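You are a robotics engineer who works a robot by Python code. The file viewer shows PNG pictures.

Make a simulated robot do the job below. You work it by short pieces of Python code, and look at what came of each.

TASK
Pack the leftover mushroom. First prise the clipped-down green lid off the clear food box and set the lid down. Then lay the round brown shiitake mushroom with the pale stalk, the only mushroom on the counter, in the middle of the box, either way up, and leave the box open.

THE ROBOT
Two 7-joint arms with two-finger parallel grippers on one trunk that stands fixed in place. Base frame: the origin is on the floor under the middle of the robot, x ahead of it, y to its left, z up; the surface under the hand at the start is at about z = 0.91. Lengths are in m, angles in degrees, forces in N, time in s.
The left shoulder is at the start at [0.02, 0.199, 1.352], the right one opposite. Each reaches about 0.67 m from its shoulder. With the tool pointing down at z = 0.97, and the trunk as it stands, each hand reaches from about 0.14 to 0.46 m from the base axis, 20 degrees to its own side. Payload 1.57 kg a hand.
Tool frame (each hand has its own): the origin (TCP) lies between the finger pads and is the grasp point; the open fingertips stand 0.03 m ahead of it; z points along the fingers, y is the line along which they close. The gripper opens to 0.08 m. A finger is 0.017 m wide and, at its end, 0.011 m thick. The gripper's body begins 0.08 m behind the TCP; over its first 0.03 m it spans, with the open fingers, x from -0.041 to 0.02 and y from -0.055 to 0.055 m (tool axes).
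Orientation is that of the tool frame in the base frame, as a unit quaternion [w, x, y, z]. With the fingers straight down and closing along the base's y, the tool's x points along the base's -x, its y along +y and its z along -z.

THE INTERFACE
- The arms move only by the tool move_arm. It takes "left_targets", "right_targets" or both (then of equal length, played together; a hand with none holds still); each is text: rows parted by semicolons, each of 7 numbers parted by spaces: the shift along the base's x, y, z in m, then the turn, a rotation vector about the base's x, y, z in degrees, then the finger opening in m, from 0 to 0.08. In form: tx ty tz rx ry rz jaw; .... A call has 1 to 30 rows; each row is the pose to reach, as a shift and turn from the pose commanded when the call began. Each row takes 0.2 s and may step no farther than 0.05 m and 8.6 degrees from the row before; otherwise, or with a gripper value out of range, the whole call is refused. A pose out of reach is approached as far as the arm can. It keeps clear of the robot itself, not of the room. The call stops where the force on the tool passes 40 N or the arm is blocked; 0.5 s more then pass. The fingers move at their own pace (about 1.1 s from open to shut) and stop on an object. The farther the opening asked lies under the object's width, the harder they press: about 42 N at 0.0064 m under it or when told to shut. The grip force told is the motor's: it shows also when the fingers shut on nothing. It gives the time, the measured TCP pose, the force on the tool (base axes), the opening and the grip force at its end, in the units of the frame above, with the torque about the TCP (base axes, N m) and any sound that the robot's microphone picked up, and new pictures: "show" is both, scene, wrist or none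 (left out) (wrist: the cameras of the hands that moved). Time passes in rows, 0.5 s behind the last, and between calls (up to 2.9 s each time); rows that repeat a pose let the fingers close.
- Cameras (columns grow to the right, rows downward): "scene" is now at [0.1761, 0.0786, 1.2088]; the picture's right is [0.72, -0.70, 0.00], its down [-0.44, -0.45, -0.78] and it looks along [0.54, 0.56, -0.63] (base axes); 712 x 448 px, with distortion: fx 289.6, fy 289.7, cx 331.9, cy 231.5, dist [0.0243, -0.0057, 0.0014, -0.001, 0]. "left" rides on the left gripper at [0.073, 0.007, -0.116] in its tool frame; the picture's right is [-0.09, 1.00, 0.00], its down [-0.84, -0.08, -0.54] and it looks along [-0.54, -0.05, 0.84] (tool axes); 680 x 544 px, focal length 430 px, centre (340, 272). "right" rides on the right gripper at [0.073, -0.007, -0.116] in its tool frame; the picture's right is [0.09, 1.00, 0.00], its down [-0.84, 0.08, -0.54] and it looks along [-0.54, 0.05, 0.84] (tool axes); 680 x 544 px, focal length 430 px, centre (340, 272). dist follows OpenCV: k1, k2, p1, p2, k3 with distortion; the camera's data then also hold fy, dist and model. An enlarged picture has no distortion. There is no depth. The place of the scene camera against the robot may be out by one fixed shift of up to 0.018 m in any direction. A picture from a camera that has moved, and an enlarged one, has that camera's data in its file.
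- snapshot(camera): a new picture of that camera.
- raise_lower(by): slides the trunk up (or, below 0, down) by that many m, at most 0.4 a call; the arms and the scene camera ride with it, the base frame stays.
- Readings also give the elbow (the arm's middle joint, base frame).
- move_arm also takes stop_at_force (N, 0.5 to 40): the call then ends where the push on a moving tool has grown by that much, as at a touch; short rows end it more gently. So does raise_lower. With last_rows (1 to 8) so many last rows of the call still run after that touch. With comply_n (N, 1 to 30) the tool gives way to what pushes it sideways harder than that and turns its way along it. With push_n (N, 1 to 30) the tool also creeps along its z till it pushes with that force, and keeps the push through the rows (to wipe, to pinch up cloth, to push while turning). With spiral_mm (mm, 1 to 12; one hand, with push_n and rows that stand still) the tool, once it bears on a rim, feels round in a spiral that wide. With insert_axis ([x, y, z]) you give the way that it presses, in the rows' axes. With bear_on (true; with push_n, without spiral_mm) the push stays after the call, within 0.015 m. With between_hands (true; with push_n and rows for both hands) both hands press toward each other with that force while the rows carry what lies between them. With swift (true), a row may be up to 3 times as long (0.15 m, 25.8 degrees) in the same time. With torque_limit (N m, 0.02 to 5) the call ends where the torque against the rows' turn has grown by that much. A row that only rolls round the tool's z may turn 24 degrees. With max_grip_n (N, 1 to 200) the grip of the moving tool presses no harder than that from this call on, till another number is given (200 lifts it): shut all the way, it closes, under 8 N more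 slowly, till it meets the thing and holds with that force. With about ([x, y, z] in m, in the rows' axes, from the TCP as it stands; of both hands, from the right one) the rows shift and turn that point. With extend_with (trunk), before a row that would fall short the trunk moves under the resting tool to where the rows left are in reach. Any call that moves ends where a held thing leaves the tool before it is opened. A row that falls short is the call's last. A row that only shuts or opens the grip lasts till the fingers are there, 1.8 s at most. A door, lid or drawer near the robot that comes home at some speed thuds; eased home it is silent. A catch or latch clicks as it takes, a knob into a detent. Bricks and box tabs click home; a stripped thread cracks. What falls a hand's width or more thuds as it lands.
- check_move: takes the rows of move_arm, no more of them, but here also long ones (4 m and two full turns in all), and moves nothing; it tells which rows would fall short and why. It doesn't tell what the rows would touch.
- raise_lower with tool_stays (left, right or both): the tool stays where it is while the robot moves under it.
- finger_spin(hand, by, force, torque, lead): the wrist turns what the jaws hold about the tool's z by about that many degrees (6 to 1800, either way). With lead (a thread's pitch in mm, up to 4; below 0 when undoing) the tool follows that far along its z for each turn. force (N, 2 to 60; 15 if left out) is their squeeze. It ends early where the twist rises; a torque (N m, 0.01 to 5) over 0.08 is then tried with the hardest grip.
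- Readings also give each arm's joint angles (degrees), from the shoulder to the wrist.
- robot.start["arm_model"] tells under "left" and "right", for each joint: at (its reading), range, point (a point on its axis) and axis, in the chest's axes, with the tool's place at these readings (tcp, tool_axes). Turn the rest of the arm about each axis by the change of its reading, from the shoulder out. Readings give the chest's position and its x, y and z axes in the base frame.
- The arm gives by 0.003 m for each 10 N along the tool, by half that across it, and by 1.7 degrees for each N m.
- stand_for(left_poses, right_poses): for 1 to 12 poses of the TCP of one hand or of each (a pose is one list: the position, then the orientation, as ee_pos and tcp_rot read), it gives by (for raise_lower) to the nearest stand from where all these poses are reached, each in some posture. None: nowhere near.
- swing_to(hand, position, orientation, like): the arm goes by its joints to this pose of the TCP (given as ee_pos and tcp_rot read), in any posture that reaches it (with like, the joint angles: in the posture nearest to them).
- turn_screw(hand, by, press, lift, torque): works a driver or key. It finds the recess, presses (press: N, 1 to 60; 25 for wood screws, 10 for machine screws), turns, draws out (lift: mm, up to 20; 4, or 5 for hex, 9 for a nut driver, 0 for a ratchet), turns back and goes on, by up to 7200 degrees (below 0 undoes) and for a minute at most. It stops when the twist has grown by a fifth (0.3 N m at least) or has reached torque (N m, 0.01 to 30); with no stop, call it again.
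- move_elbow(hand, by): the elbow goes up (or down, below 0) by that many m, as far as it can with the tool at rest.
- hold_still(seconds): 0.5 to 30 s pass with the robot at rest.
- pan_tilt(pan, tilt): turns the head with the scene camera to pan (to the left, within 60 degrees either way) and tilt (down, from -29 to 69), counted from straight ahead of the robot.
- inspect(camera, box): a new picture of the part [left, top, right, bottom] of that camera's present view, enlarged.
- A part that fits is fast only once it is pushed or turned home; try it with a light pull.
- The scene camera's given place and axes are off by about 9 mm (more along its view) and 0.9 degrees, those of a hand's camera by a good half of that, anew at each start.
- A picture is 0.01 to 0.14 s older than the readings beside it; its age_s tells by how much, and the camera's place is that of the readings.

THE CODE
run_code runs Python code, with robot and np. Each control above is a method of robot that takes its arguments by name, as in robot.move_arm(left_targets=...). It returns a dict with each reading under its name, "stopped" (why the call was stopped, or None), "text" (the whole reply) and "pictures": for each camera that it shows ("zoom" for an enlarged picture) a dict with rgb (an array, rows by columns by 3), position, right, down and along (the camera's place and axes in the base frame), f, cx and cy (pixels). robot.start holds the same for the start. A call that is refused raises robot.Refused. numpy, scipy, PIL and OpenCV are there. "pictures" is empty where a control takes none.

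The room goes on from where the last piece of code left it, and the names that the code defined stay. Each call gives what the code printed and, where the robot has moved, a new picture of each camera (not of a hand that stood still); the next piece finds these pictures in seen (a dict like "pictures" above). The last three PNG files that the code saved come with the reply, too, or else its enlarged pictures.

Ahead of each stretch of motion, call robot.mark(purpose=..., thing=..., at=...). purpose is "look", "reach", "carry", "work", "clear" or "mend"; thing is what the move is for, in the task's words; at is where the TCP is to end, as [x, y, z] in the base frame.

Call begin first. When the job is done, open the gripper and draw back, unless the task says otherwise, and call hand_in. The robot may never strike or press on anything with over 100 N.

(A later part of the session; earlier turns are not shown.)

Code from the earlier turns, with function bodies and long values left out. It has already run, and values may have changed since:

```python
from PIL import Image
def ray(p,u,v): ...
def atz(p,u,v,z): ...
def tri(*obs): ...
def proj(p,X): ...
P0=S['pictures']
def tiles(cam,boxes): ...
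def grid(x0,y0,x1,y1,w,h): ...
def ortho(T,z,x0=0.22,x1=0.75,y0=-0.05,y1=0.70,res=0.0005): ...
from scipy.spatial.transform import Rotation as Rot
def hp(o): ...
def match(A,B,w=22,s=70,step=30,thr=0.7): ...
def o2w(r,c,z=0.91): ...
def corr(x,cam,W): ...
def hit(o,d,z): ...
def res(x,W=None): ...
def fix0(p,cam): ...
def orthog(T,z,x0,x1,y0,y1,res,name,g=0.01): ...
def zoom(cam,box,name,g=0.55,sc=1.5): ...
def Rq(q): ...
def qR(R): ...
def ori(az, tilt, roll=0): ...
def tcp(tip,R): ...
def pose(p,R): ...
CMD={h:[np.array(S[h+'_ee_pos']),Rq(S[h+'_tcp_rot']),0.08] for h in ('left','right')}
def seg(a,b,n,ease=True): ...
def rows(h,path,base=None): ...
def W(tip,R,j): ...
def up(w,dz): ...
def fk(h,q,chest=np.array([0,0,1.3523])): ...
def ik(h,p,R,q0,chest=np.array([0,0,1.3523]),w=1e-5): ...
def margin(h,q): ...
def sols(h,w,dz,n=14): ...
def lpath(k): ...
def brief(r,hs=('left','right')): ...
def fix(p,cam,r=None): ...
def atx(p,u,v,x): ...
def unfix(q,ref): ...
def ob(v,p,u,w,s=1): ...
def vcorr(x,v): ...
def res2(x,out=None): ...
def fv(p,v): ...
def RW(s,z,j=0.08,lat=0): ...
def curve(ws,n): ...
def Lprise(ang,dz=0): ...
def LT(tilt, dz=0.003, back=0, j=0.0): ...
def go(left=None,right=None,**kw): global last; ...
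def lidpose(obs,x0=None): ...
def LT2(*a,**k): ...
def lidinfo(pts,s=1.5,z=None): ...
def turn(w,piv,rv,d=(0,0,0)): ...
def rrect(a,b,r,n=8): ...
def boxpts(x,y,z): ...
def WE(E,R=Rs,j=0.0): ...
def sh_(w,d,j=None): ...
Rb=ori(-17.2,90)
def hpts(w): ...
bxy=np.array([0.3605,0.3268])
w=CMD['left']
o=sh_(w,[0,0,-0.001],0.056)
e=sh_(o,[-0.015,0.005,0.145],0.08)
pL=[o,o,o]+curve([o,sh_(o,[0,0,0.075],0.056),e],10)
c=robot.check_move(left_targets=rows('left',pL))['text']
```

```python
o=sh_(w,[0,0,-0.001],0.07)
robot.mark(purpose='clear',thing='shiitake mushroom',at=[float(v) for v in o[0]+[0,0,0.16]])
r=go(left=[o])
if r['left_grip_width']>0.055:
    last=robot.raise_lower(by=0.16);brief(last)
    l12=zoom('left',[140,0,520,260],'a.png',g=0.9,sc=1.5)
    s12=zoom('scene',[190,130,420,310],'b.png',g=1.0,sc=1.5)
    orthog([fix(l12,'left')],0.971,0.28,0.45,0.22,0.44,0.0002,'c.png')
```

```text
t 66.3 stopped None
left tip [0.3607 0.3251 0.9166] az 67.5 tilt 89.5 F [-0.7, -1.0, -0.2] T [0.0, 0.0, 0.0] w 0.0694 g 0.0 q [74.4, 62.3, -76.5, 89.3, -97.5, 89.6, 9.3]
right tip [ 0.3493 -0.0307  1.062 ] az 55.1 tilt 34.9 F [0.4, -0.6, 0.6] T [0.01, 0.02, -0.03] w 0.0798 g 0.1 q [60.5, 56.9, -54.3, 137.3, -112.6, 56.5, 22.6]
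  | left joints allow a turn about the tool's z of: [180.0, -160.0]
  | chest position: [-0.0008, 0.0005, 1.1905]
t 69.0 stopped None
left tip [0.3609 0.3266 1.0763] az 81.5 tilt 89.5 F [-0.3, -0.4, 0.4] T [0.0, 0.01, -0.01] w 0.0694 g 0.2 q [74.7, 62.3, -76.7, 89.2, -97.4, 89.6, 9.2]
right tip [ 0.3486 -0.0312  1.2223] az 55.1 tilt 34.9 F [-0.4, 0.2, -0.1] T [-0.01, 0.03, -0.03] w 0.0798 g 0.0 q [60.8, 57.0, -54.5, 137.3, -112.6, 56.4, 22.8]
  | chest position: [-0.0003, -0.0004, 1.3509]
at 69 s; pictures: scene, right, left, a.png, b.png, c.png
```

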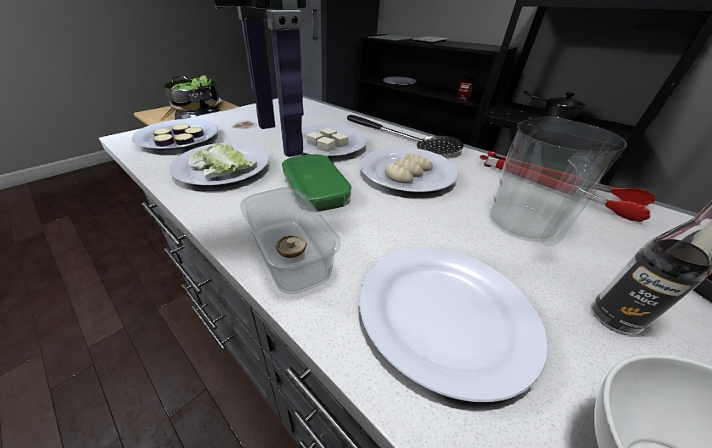

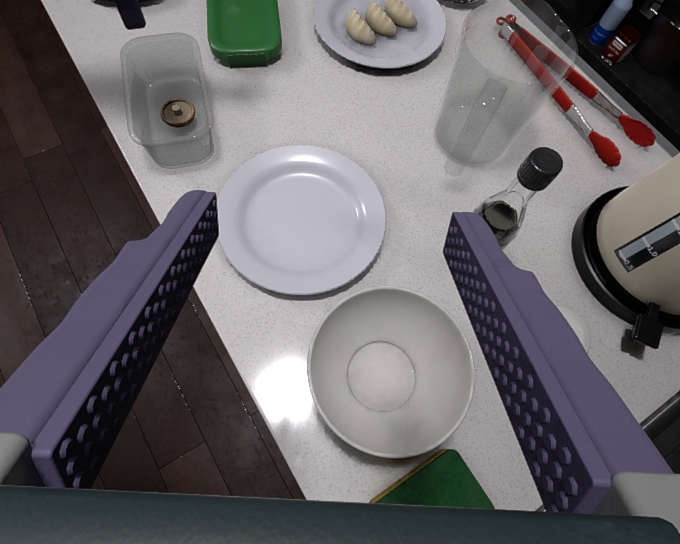

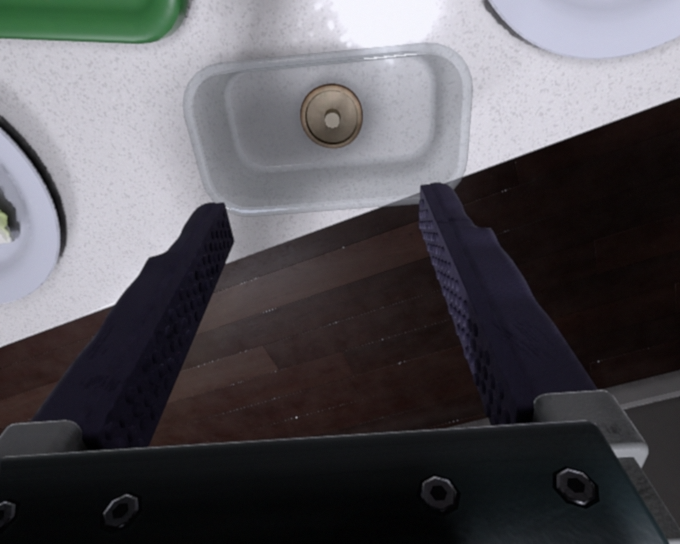

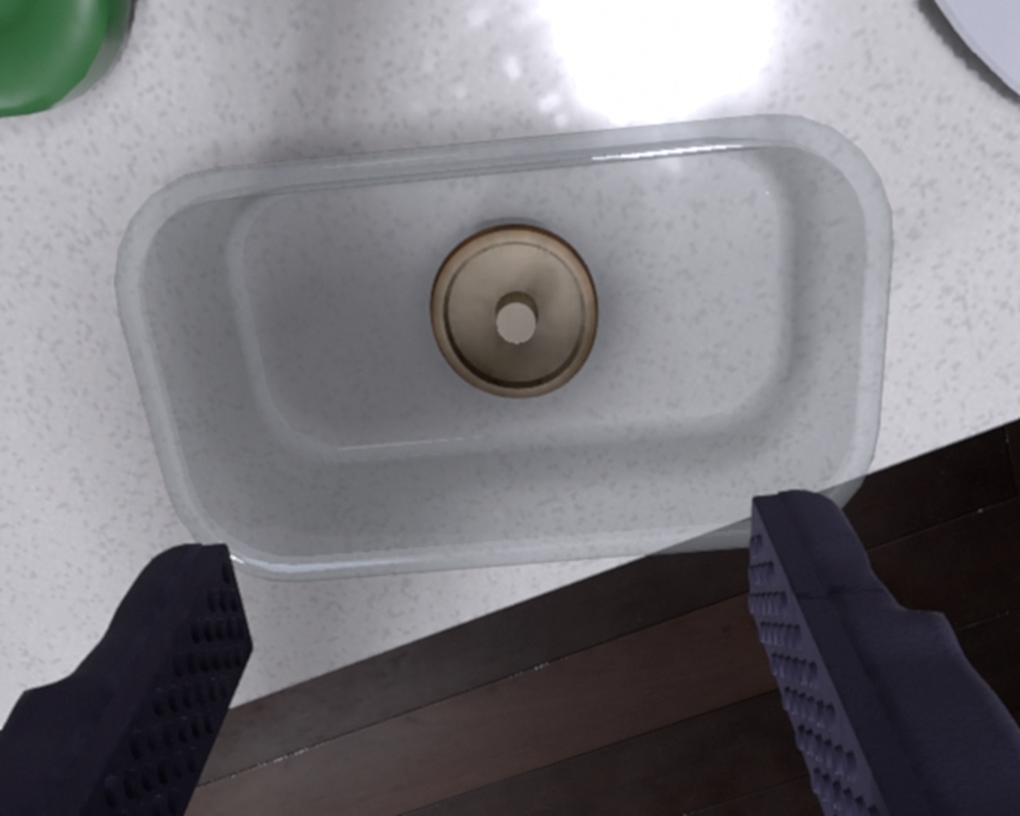

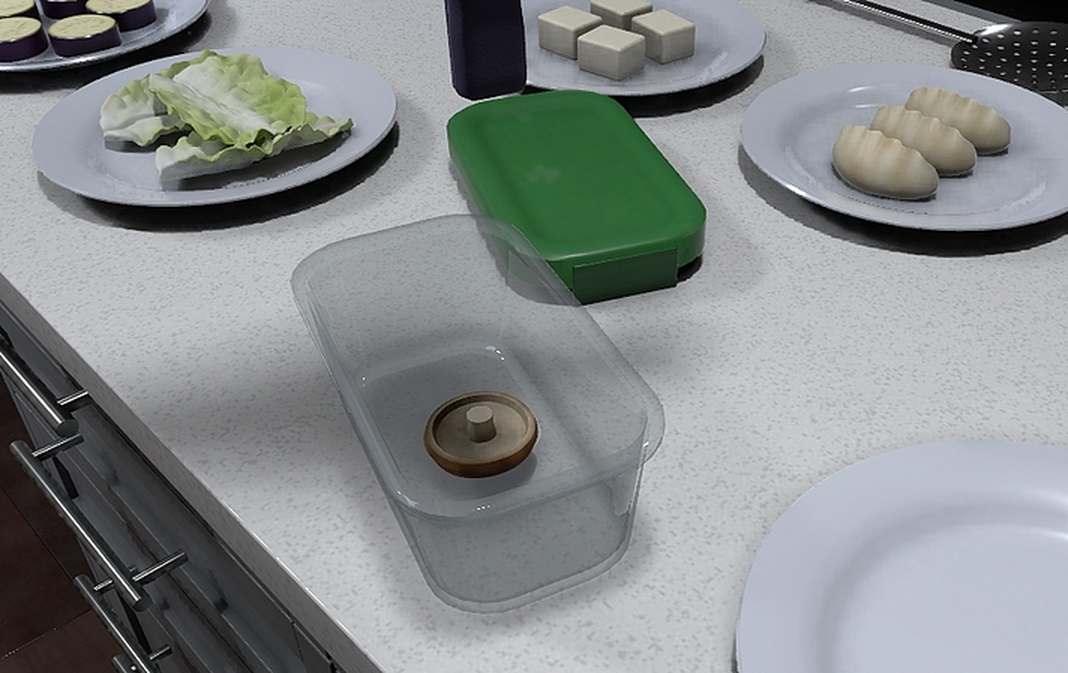

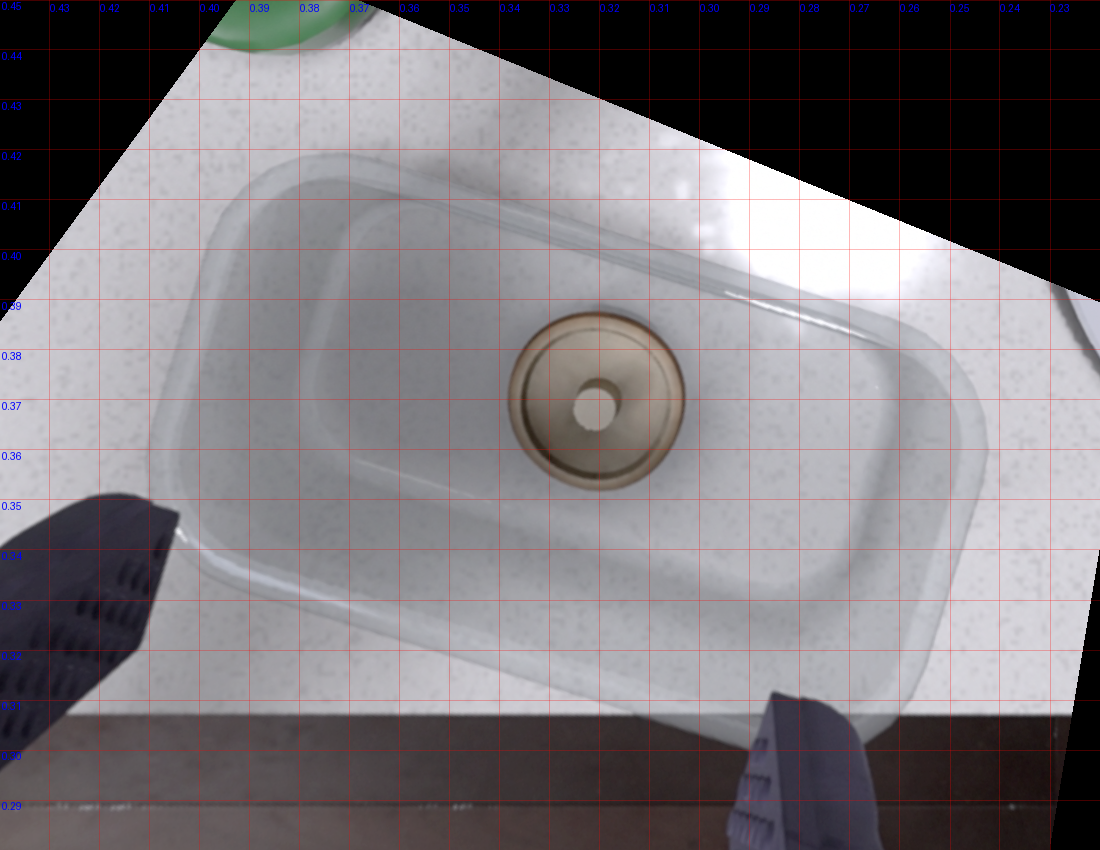

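```python
L12=fix(l12,'left');print('mushroom',atz(L12,514/1.5,311/1.5,0.9255),'box centre',[(0.4192+0.2993)/2,(0.4103+0.2425)/2])
a=P0['scene']['rgb'];b=seen['scene']['rgb']
Image.fromarray(np.dstack([a[...,1],b[...,1],b[...,1]])).resize((1424,896),Image.LANCZOS).save('a.png')
print(atz(fix(seen['scene'],'scene'),546.5,343,0.923)-atz(fv(P0['scene'],'S0'),541.5,340,0.923))
```

```text
mushroom [0.3615 0.3254 0.9255] box centre [0.35925, 0.3264]
[-0.0015 -0.0046  0.    ]
at 69 s; pictures: a.png
```

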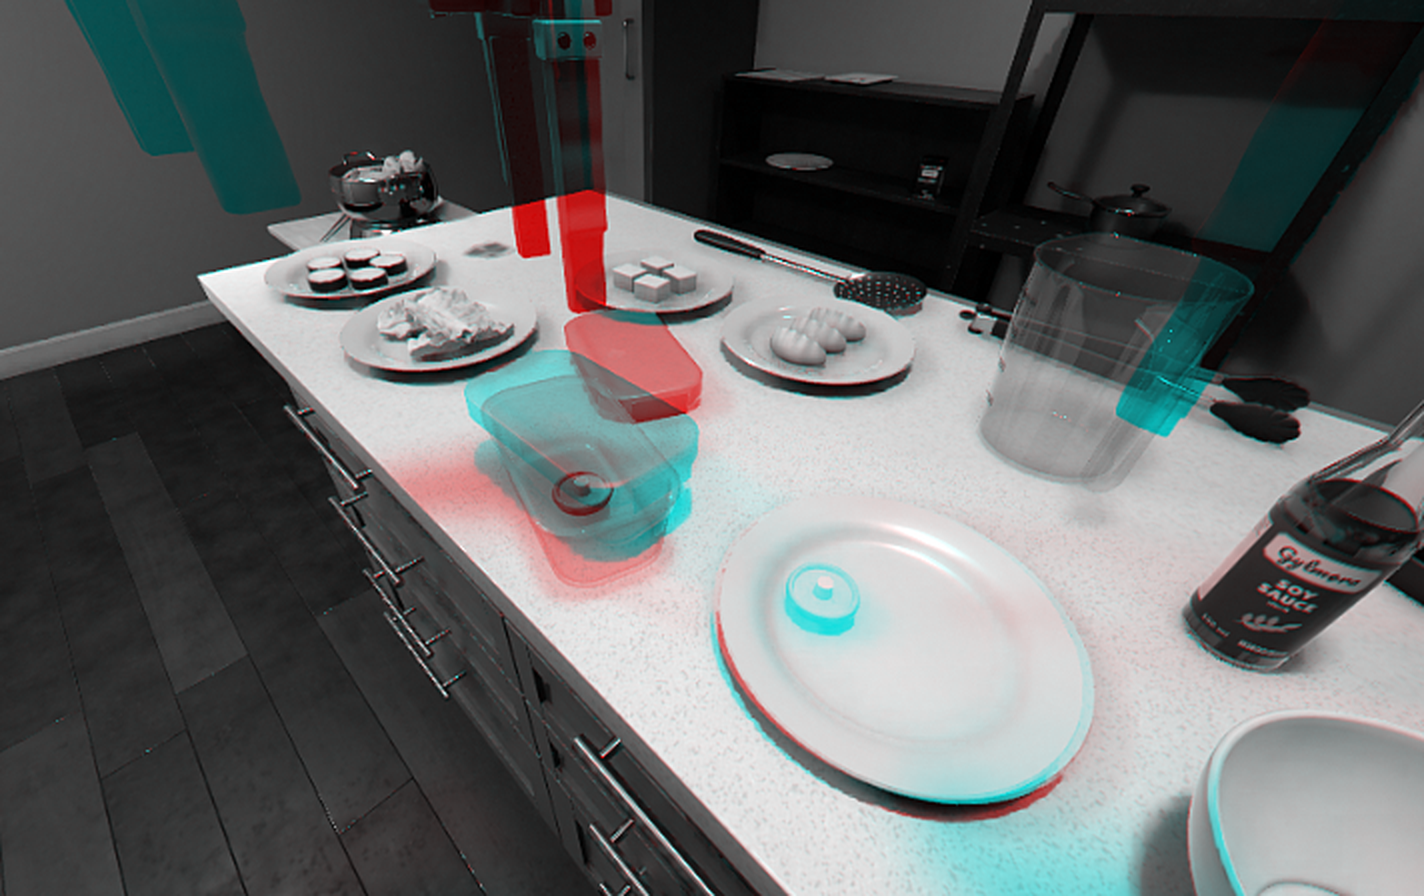

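Request:
hand_in()

```text
Handed in.
```

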